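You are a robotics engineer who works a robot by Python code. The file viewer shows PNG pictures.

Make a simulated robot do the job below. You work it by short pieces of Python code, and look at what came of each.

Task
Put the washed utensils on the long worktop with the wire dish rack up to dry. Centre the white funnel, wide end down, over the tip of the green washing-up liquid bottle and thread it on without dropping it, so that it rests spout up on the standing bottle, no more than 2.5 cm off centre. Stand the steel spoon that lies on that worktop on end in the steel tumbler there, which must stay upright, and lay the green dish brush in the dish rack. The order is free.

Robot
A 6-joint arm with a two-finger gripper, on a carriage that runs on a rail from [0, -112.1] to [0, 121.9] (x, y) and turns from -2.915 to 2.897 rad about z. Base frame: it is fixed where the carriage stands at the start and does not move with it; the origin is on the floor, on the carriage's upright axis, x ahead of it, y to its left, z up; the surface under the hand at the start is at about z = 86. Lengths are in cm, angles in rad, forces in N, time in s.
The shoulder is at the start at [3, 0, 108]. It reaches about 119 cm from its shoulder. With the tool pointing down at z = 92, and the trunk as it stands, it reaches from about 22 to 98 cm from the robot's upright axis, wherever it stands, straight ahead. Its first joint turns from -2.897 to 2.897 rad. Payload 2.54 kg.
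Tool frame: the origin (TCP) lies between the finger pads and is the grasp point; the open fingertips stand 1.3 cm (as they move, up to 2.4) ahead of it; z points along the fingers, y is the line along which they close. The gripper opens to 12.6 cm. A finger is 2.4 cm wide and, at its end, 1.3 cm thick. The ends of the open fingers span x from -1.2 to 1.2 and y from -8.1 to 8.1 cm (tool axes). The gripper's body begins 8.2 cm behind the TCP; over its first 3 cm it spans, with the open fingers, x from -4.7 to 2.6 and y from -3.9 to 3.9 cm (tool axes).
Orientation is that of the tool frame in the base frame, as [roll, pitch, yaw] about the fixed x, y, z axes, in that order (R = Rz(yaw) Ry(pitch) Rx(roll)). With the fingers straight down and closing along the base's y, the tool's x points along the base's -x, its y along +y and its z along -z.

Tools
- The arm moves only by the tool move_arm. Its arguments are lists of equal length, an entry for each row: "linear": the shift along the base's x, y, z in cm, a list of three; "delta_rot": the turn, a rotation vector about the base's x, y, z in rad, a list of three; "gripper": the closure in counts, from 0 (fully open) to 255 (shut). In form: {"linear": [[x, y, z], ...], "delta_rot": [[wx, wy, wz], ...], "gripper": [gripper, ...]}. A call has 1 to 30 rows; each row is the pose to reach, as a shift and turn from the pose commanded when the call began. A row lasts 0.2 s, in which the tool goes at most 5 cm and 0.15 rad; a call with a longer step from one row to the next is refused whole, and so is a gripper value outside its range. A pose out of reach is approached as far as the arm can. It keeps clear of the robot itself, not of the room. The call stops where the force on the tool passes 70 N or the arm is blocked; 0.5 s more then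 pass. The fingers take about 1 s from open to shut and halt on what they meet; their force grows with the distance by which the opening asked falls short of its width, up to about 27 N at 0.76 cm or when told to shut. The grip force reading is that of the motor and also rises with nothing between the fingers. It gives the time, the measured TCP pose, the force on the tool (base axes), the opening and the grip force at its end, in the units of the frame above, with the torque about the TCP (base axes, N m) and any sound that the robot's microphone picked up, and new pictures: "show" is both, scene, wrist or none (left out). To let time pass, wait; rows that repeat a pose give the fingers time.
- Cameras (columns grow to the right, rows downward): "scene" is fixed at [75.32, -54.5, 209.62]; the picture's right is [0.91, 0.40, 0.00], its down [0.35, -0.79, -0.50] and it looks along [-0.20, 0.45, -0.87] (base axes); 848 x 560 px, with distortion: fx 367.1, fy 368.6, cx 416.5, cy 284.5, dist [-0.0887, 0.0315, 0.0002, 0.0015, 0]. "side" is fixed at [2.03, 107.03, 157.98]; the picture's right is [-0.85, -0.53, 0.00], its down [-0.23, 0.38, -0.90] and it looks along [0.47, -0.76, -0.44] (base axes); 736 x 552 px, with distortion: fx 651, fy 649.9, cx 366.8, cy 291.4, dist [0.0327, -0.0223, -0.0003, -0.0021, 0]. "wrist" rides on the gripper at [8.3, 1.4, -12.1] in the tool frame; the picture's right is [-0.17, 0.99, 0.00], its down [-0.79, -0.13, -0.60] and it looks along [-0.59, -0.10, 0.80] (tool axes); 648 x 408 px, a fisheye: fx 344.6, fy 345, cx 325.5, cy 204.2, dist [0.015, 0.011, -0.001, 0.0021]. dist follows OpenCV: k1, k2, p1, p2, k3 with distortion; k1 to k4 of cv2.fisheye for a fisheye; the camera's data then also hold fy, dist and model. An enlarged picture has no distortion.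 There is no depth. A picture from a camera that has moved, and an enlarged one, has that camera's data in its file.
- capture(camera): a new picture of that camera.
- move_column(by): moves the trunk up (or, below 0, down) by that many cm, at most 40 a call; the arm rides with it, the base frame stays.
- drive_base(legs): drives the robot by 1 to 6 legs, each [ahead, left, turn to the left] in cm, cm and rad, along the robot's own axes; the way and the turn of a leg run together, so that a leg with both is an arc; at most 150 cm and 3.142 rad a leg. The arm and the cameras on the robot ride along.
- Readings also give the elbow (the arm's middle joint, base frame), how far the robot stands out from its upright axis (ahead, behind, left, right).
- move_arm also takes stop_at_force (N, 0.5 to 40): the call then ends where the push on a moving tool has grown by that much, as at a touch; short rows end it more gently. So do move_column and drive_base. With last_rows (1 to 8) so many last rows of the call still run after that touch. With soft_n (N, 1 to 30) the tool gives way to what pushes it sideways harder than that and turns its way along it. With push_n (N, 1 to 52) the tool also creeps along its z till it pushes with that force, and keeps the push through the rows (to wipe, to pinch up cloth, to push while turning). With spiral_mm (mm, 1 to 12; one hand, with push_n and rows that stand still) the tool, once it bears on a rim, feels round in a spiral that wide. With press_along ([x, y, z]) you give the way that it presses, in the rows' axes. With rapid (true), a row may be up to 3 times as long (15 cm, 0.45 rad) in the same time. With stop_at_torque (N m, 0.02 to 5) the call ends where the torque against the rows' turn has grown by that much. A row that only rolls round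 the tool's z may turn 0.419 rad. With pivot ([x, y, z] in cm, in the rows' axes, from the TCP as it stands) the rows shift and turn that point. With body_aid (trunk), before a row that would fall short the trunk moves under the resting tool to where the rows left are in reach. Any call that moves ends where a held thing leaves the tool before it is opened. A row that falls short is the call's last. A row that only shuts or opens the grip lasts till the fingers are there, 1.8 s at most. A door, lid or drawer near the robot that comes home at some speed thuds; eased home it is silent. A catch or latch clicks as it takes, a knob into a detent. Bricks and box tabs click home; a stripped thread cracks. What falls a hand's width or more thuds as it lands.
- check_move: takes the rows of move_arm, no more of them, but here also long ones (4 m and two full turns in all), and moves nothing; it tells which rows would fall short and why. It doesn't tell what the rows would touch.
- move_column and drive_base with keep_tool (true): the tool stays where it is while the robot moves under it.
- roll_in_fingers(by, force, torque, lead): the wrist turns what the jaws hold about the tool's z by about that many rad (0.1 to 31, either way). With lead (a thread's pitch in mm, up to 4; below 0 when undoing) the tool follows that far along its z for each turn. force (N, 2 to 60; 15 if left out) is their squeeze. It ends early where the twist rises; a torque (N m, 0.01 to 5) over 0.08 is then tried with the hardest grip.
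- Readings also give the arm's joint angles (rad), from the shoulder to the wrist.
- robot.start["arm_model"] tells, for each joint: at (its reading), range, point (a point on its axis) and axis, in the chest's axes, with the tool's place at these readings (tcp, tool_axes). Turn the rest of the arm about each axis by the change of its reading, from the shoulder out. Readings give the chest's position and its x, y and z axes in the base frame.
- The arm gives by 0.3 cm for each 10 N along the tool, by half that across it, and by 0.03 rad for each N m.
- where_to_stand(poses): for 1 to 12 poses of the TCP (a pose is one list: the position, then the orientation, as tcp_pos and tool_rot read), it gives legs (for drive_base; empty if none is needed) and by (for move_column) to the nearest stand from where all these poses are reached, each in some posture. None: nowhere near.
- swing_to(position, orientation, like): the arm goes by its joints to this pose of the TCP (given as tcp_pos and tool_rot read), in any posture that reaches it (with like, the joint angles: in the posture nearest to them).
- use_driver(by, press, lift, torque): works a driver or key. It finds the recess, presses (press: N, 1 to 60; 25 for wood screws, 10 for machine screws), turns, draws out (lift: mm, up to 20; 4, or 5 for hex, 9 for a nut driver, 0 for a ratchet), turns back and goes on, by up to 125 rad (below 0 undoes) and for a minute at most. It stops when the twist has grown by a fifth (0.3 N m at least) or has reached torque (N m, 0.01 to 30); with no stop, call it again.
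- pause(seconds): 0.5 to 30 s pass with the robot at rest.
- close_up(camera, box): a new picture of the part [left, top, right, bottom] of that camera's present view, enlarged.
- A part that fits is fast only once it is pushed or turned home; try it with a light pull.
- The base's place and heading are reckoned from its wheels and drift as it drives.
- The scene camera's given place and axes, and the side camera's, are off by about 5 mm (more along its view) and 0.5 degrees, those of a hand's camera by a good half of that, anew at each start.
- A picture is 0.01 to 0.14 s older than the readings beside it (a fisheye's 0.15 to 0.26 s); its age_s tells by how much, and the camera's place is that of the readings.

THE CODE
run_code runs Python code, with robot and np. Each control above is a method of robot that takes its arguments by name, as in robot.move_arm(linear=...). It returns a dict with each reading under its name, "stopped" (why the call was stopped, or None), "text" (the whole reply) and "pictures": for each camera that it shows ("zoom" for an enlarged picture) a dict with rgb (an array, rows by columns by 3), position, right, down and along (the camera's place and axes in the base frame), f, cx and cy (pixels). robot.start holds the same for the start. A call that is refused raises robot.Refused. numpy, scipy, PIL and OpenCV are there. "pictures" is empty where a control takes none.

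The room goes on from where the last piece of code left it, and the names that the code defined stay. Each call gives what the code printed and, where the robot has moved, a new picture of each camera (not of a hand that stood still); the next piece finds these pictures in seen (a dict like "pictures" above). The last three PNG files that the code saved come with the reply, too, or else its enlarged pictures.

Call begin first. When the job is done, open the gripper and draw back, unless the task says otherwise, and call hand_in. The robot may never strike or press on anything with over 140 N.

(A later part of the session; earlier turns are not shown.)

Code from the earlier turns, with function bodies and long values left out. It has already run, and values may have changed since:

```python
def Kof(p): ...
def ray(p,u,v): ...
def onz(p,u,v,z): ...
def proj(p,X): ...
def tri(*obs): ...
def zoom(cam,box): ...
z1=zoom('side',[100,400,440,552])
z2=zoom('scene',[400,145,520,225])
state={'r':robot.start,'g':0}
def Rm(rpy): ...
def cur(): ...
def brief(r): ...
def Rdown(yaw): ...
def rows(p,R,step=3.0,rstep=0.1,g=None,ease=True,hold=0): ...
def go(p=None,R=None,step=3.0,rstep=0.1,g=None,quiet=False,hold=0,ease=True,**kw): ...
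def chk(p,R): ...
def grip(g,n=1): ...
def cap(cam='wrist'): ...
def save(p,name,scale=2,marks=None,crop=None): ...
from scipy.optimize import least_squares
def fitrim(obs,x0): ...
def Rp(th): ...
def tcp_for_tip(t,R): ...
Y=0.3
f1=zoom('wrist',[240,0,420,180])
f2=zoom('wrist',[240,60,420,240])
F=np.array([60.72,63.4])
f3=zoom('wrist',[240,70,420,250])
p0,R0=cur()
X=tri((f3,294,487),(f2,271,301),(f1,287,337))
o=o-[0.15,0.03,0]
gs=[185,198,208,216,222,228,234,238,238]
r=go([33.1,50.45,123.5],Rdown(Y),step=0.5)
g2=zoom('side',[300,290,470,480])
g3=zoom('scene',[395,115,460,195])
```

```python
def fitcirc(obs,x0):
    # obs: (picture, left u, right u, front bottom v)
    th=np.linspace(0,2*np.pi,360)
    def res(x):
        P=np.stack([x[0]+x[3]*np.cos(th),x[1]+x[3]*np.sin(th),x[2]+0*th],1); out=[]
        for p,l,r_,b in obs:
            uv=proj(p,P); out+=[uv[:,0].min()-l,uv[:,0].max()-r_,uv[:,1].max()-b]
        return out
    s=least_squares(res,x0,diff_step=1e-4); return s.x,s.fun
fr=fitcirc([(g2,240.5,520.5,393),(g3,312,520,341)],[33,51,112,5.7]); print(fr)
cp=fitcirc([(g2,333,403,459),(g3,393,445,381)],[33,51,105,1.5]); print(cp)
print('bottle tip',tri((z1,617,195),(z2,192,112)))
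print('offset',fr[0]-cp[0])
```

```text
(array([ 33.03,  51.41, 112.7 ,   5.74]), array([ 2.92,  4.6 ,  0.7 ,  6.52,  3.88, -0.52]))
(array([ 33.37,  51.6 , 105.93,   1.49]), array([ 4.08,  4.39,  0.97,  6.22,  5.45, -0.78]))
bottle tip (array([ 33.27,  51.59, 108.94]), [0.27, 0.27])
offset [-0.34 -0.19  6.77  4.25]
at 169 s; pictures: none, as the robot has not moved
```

```python
Bt=np.array([33.42,50.45])
r=go([Bt[0],Bt[1],119],Rdown(Y),step=0.7,stop_at_force=2,quiet=True); print(r['stopped'],r['tcp_pos'])
if not r['stopped']:
    r=go([Bt[0],Bt[1],114.6],Rdown(Y),step=0.4,stop_at_force=1.8)
g1=zoom('wrist',[220,10,430,250]); g2=zoom('side',[300,362,470,552]); g3=zoom('scene',[395,130,460,210])
```

```text
None [33.36, 50.34, 118.78]
{'t': 174.6, 'tcp_pos': [33.51, 50.53, 114.56], 'tool_rot': [3.141, -0.002, -2.848], 'force': [0.3, -0.3, -0.7], 'ft_torque': [-0.01, 0.0, -0.01], 'gripper_width': 1.64, 'grasp_force': 24.7, 'joint angles': [-0.197, -0.435, 0.0, 1.824, 0.002, 1.574, -0.091], 'elbow': [-15.27, 40.39, 148.57], 'robot x, y, heading': [0.19, 43.76, 0.007], 'stopped': None}
   > joints allow a turn about the tool's z of: [2.967, -2.793]
at 175 s; pictures: scene, wrist, side, 190_zoom.png, 191_zoom.png, 192_zoom.png
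```

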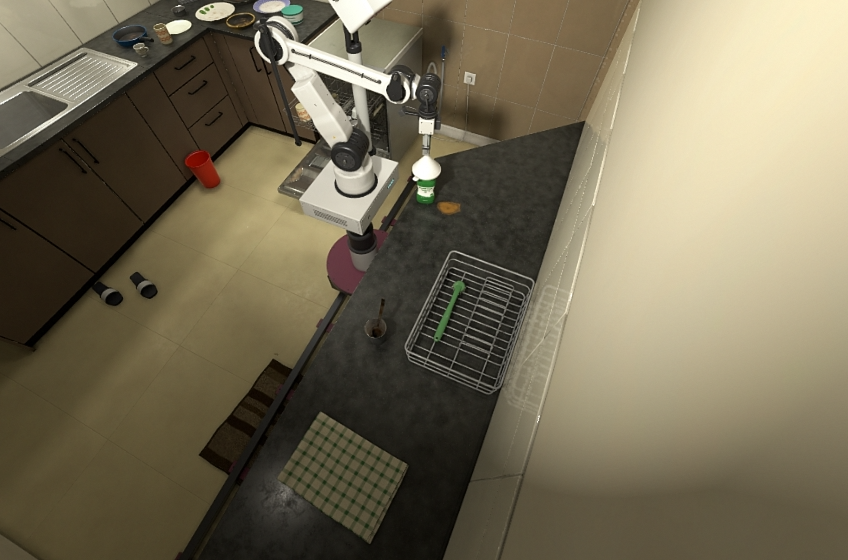

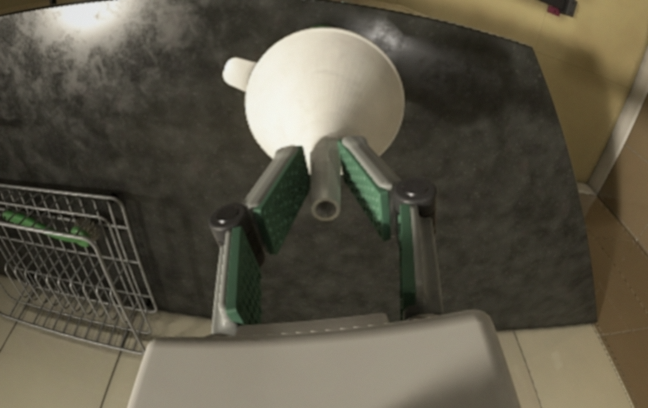

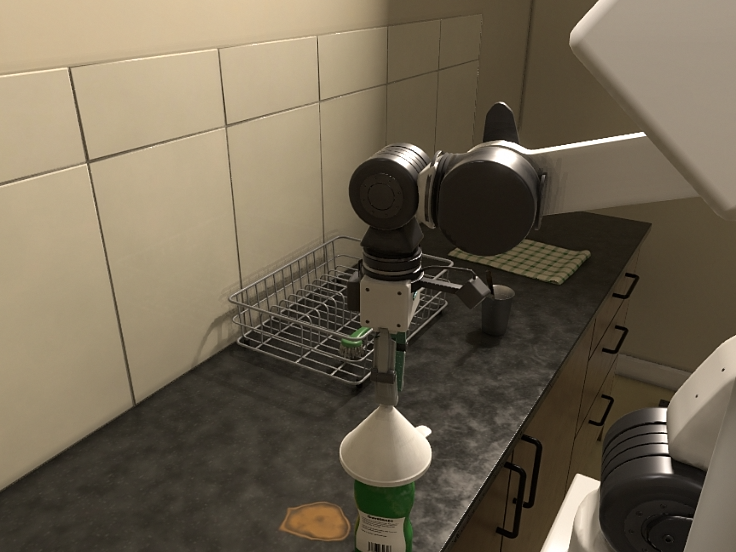

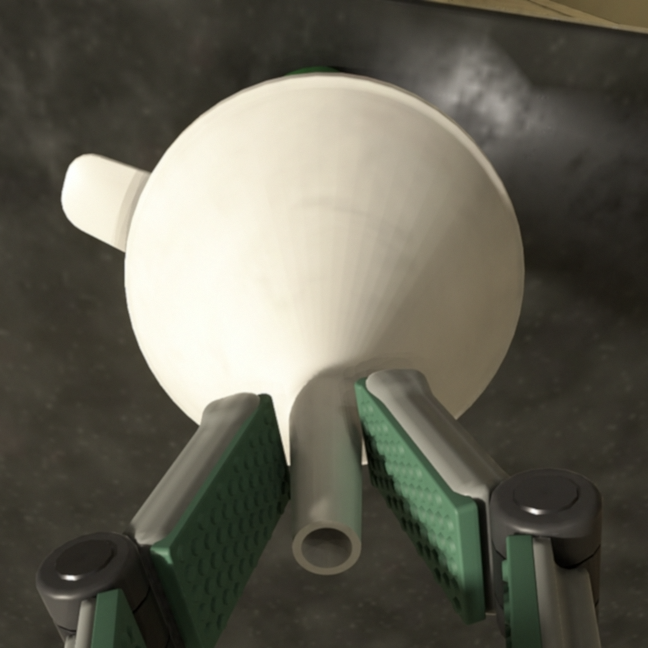

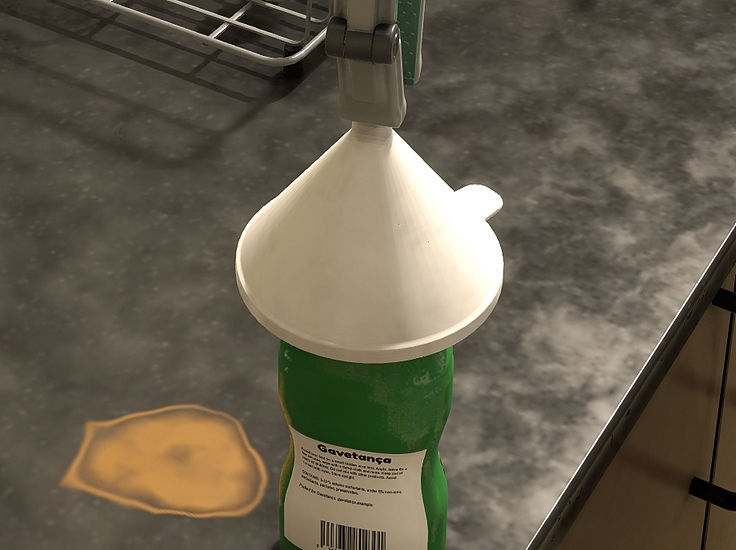

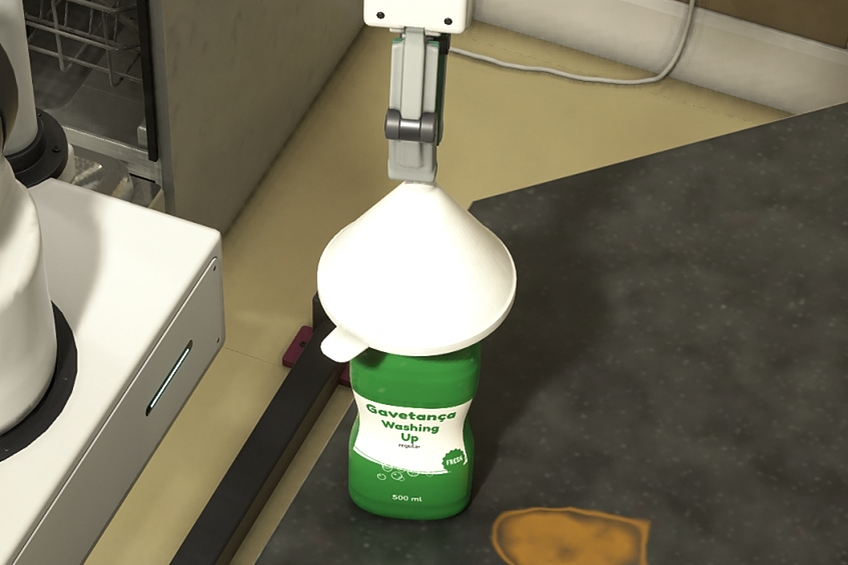

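```python
fr=fitcirc([(g2,235.5,503.5,363),(g3,317.5,516.5,356)],[33,51,104,5.7]); print(fr, fr[0]-cp[0])
n=28
r=robot.move_arm(linear=[[0,0,-0.09*(i+1)] for i in range(n)],delta_rot=[[0,0,0]]*n,gripper=[238]*n,stop_at_force=1.6); state['r']=r; brief(r)
r=robot.pause(seconds=0.6); state['r']=r; brief(r)
g1=zoom('wrist',[220,10,430,250]); g2=zoom('side',[300,362,470,552]); g3=zoom('scene',[395,130,460,210])
```

```text
(array([ 33.29,  51.57, 103.82,   5.75]), array([ 3.46,  4.98,  0.8 ,  7.1 ,  4.57, -0.58])) [-0.07 -0.03 -2.1   4.26]
{'t': 179.3, 'tcp_pos': [33.53, 50.46, 113.14], 'tool_rot': [3.141, -0.002, -2.848], 'force': [0.9, -0.5, 0.3], 'ft_torque': [-0.01, -0.03, -0.01], 'gripper_width': 1.64, 'grasp_force': 25.1, 'joint angles': [-0.199, -0.419, 0.0, 1.871, 0.002, 1.573, -0.089], 'elbow': [-15.1, 40.57, 148.53], 'robot x, y, heading': [0.19, 43.76, 0.007], 'stopped': "stopped in row 21: the force on the tool changed by as much as was asked; the commanded pose now lies on the row's line, as far along as the tool got"}
   > joints allow a turn about the tool's z of: [2.967, -2.793]
   > stopped in row 21: the force on the tool changed by as much as was asked; the commanded pose now lies on the row's line, as far along as the tool got
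{'t': 179.9, 'tcp_pos': [33.53, 50.46, 113.14], 'tool_rot': [3.141, -0.002, -2.848], 'force': [0.3, 0.0, 0.2], 'ft_torque': [-0.01, -0.04, -0.02], 'gripper_width': 1.64, 'grasp_force': 25.2, 'joint angles': [-0.199, -0.419, 0.0, 1.871, 0.002, 1.573, -0.089], 'elbow': [-15.1, 40.57, 148.53], 'robot x, y, heading': [0.19, 43.76, 0.007], 'stopped': None}
   > mean force: [0.47, -0.46, 0.32]
at 180 s; pictures: scene, wrist, side, 196_zoom.png, 197_zoom.png, 198_zoom.png
```

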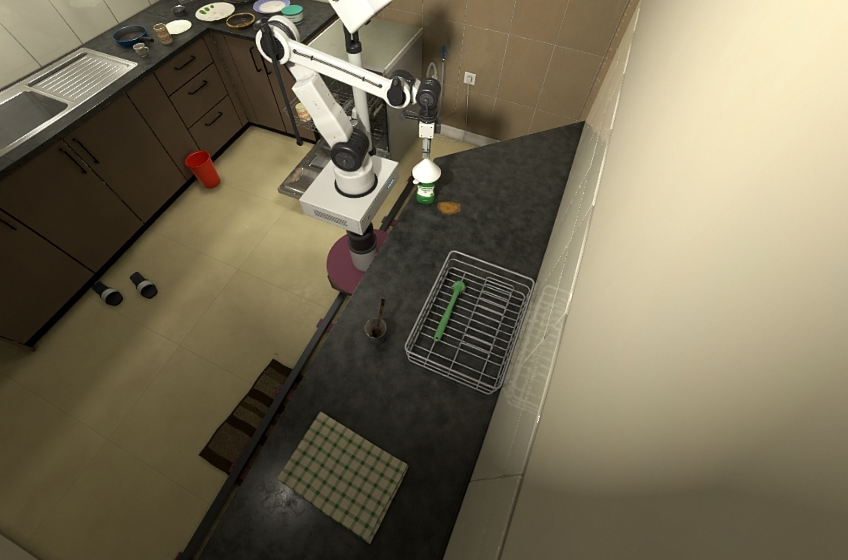

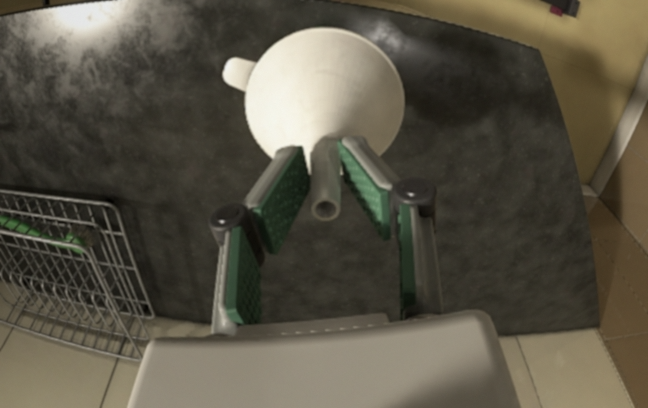

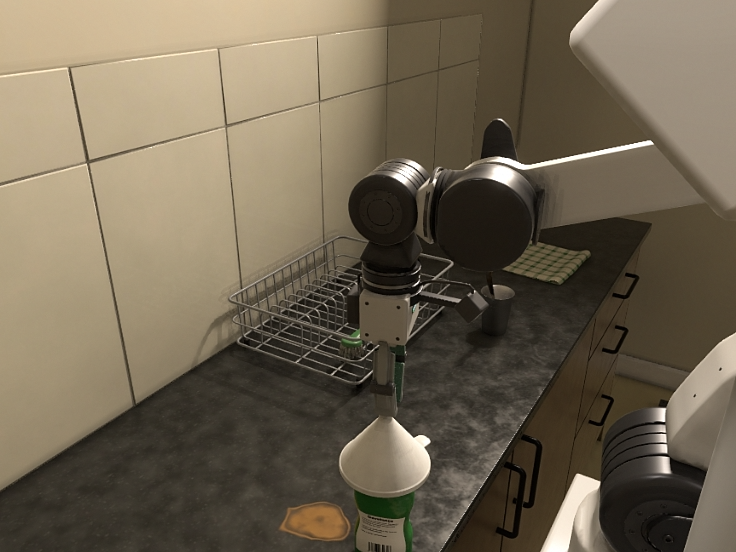

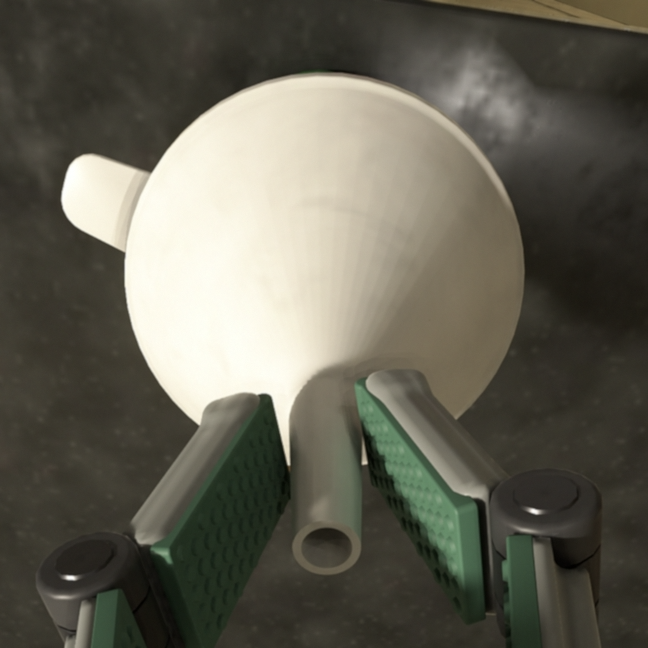

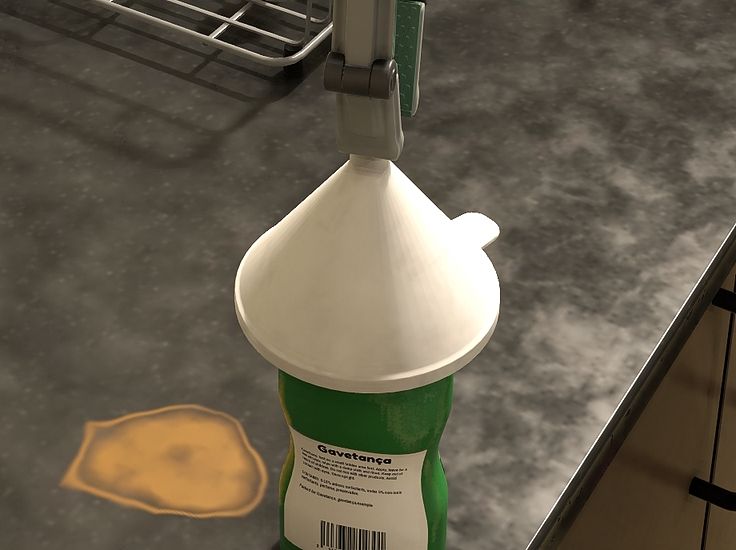

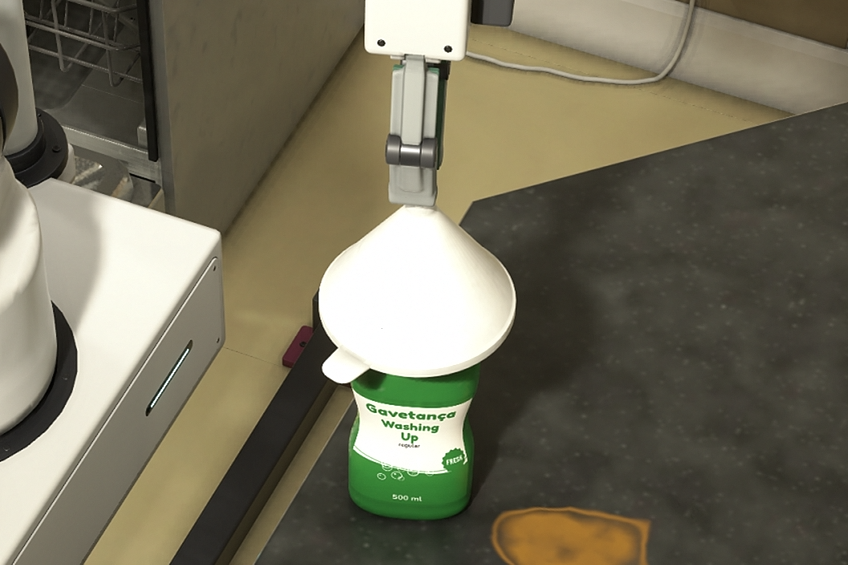

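```python
gs=[230,223,217,210,202,192,180,165,150]
r=robot.move_arm(linear=[[0,0,0]]*len(gs),delta_rot=[[0,0,0]]*len(gs),gripper=gs); state['r']=r; state['g']=150; brief(r)
r=robot.pause(seconds=1.5); state['r']=r
g1=zoom('wrist',[220,10,430,250]); g2=zoom('side',[300,362,470,552]); g3=zoom('scene',[395,130,460,210])
```

```text
{'t': 183.1, 'tcp_pos': [33.52, 50.45, 113.14], 'tool_rot': [-3.14, -0.002, -2.848], 'force': [0.3, -0.1, 0.4], 'ft_torque': [0.0, -0.01, 0.03], 'gripper_width': 5.12, 'grasp_force': 0.4, 'joint angles': [-0.199, -0.421, 0.0, 1.871, 0.0, 1.573, -0.089], 'elbow': [-15.1, 40.57, 148.53], 'robot x, y, heading': [0.19, 43.76, 0.007], 'stopped': None}
   > mean force: [0.16, -0.02, 0.03]
   > joints allow a turn about the tool's z of: [2.967, -2.793]
at 185 s; pictures: scene, wrist, side, 202_zoom.png, 203_zoom.png, 204_zoom.png
```

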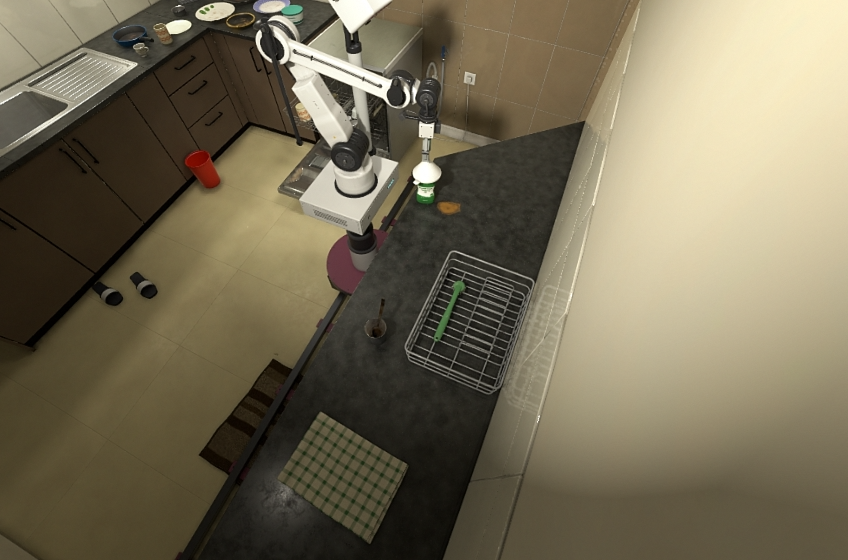

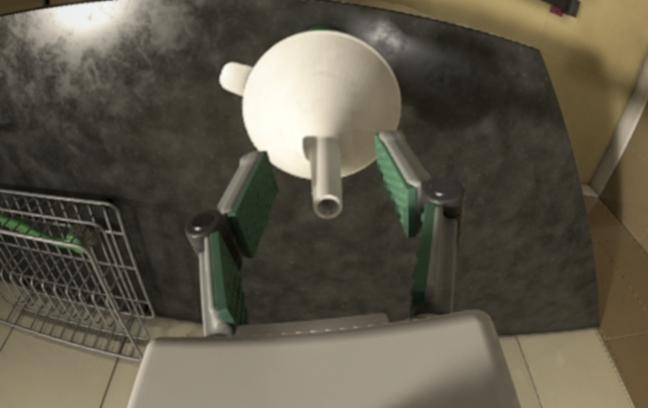

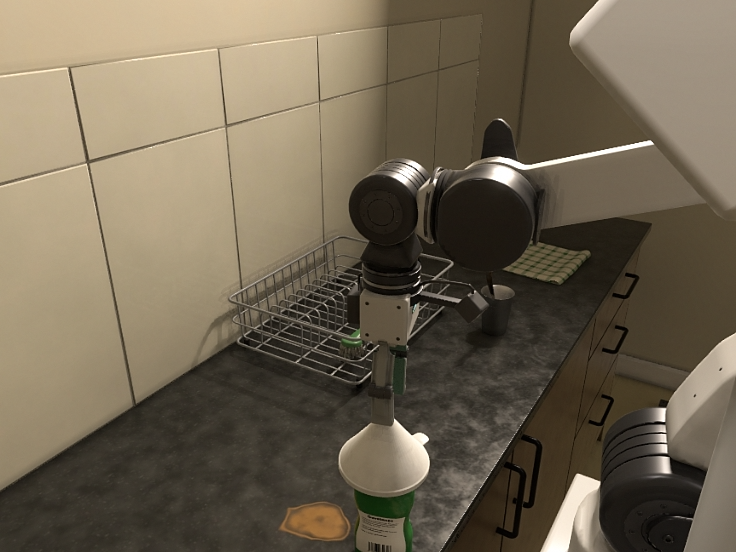

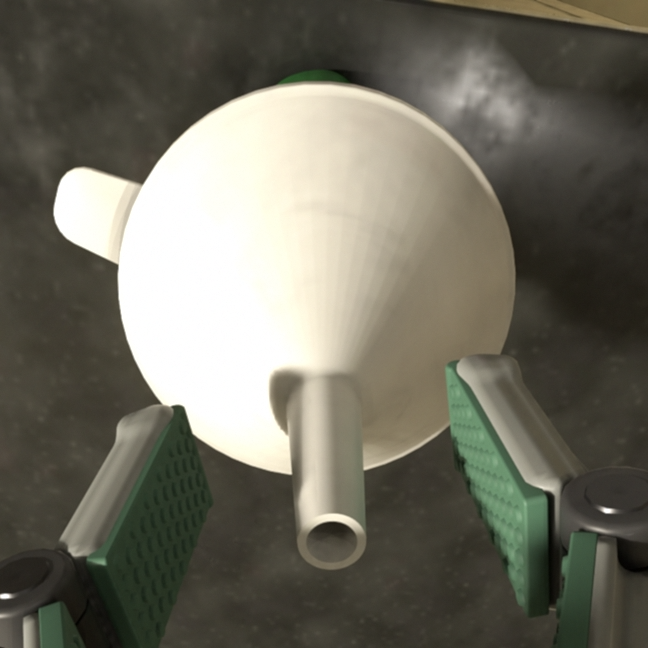

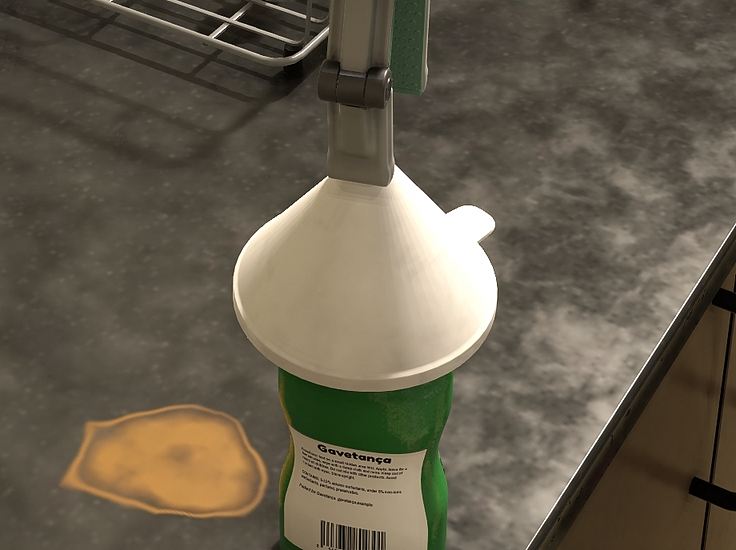

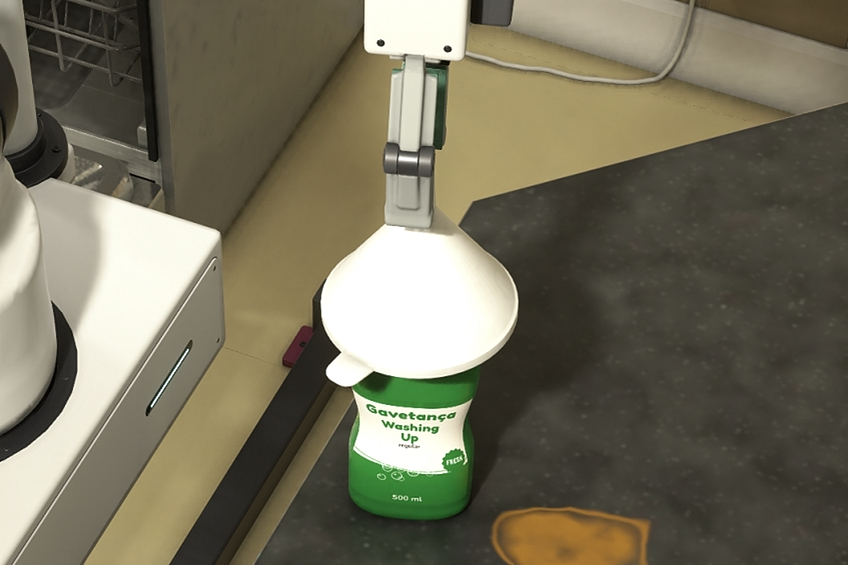

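```python
p0,R0=cur()
r=go([p0[0],p0[1],121],Rdown(Y),step=1,quiet=True); print(r['stopped'])
r=go([36,50,132],Rdown(Y),step=2.5,quiet=True); print(r['stopped'])
r=go([50,32,140],Rdown(0),g=0,quiet=True); print(r['stopped'])
r=robot.pause(seconds=4); state['r']=r; brief(r)
h1=zoom('side',[300,362,470,552]); h2=zoom('scene',[395,135,460,212]); h3=zoom('scene',[340,240,550,400])
```

```text
None
None
None
{'t': 196.1, 'tcp_pos': [50.13, 31.86, 140.16], 'tool_rot': [3.141, 0.001, -3.14], 'force': [-0.5, -0.5, 0.2], 'ft_torque': [0.01, 0.0, -0.02], 'gripper_width': 12.45, 'grasp_force': 0.0, 'joint angles': [0.262, -0.024, 0.0, 1.302, -0.002, 1.571, -0.257], 'elbow': [1.85, 44.12, 152.76], 'robot x, y, heading': [0.19, 43.76, 0.007], 'stopped': None}
   > mean force: [0.0, 0.06, 0.15]
at 196 s; pictures: scene, wrist, side, 210_zoom.png, 211_zoom.png, 212_zoom.png
```

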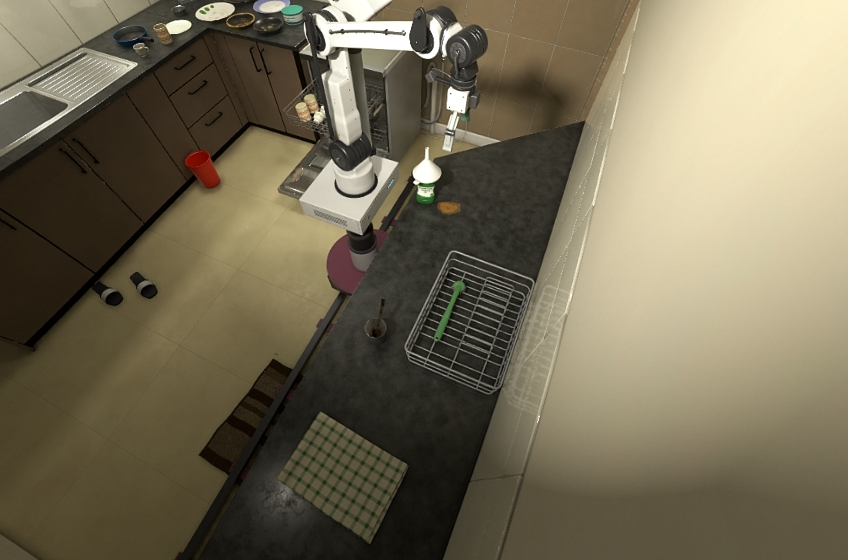

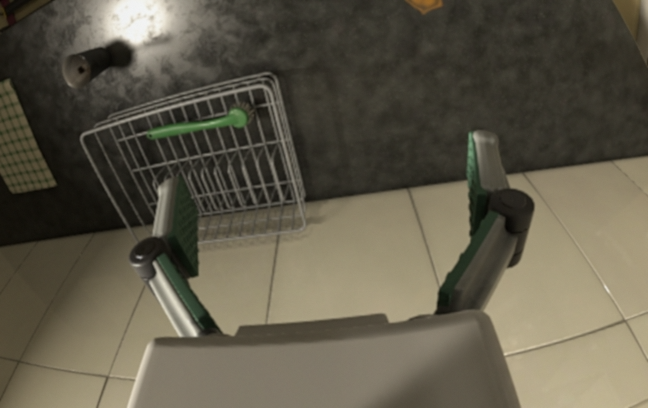

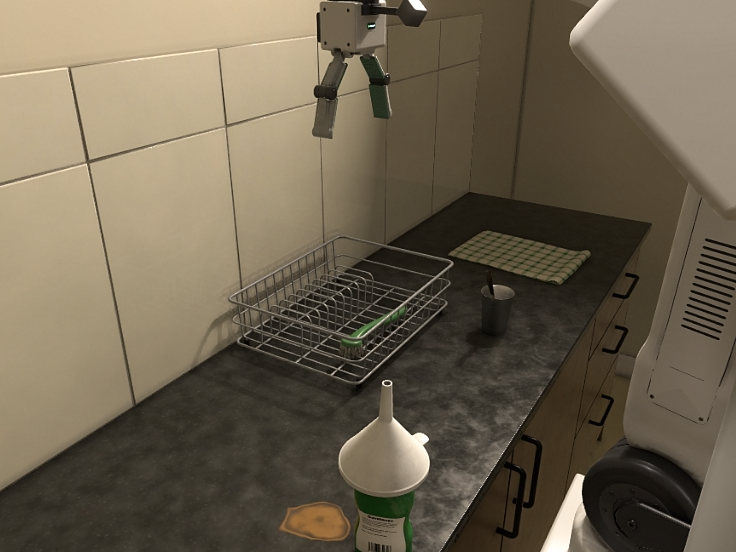

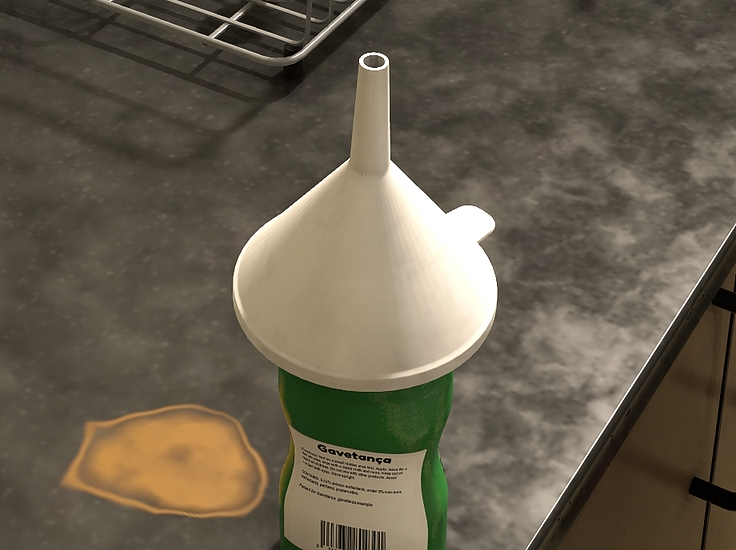

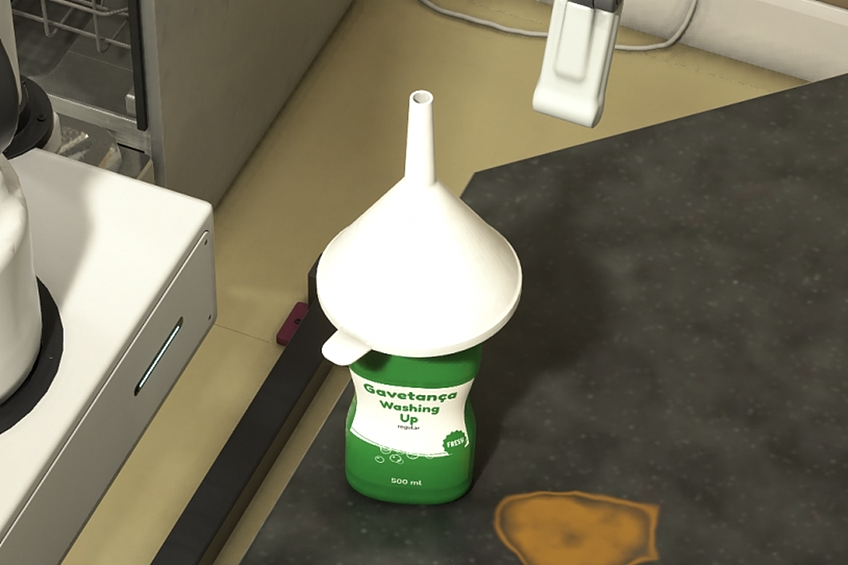

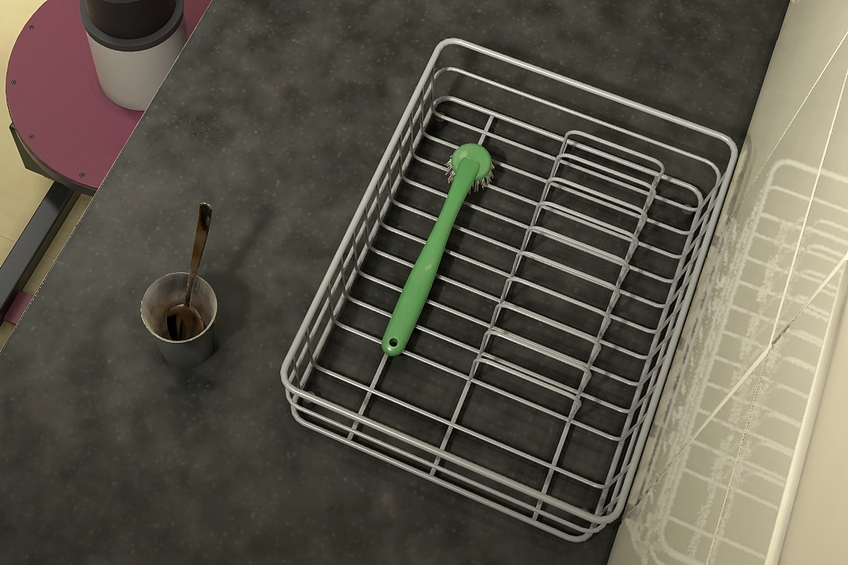

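```python
fr=fitcirc([(h1,232.5,497.5,391),(h2,316.5,522,357)],[33,51,102,5.7]); top=tri((h1,374,62),(h2,421,97))[0]
print('rim',fr[0],'top',top)
print('rim off',np.linalg.norm(fr[0][:2]-cp[0][:2]),'top off',np.linalg.norm(top[:2]-cp[0][:2]))
v=top-fr[0][:3]; print('tilt deg',np.degrees(np.arctan2(np.linalg.norm(v[:2]),v[2])))
```

```text
rim [ 33.52  51.51 102.17   5.76] top [ 33.02  51.83 114.61]
rim off 0.17574084813493976 top off 0.4131769358446513
tilt deg 2.7112949829714768
at 196 s; pictures: none, as the robot has not moved
```

Request:
hand_in()

```text
Handed in.
```

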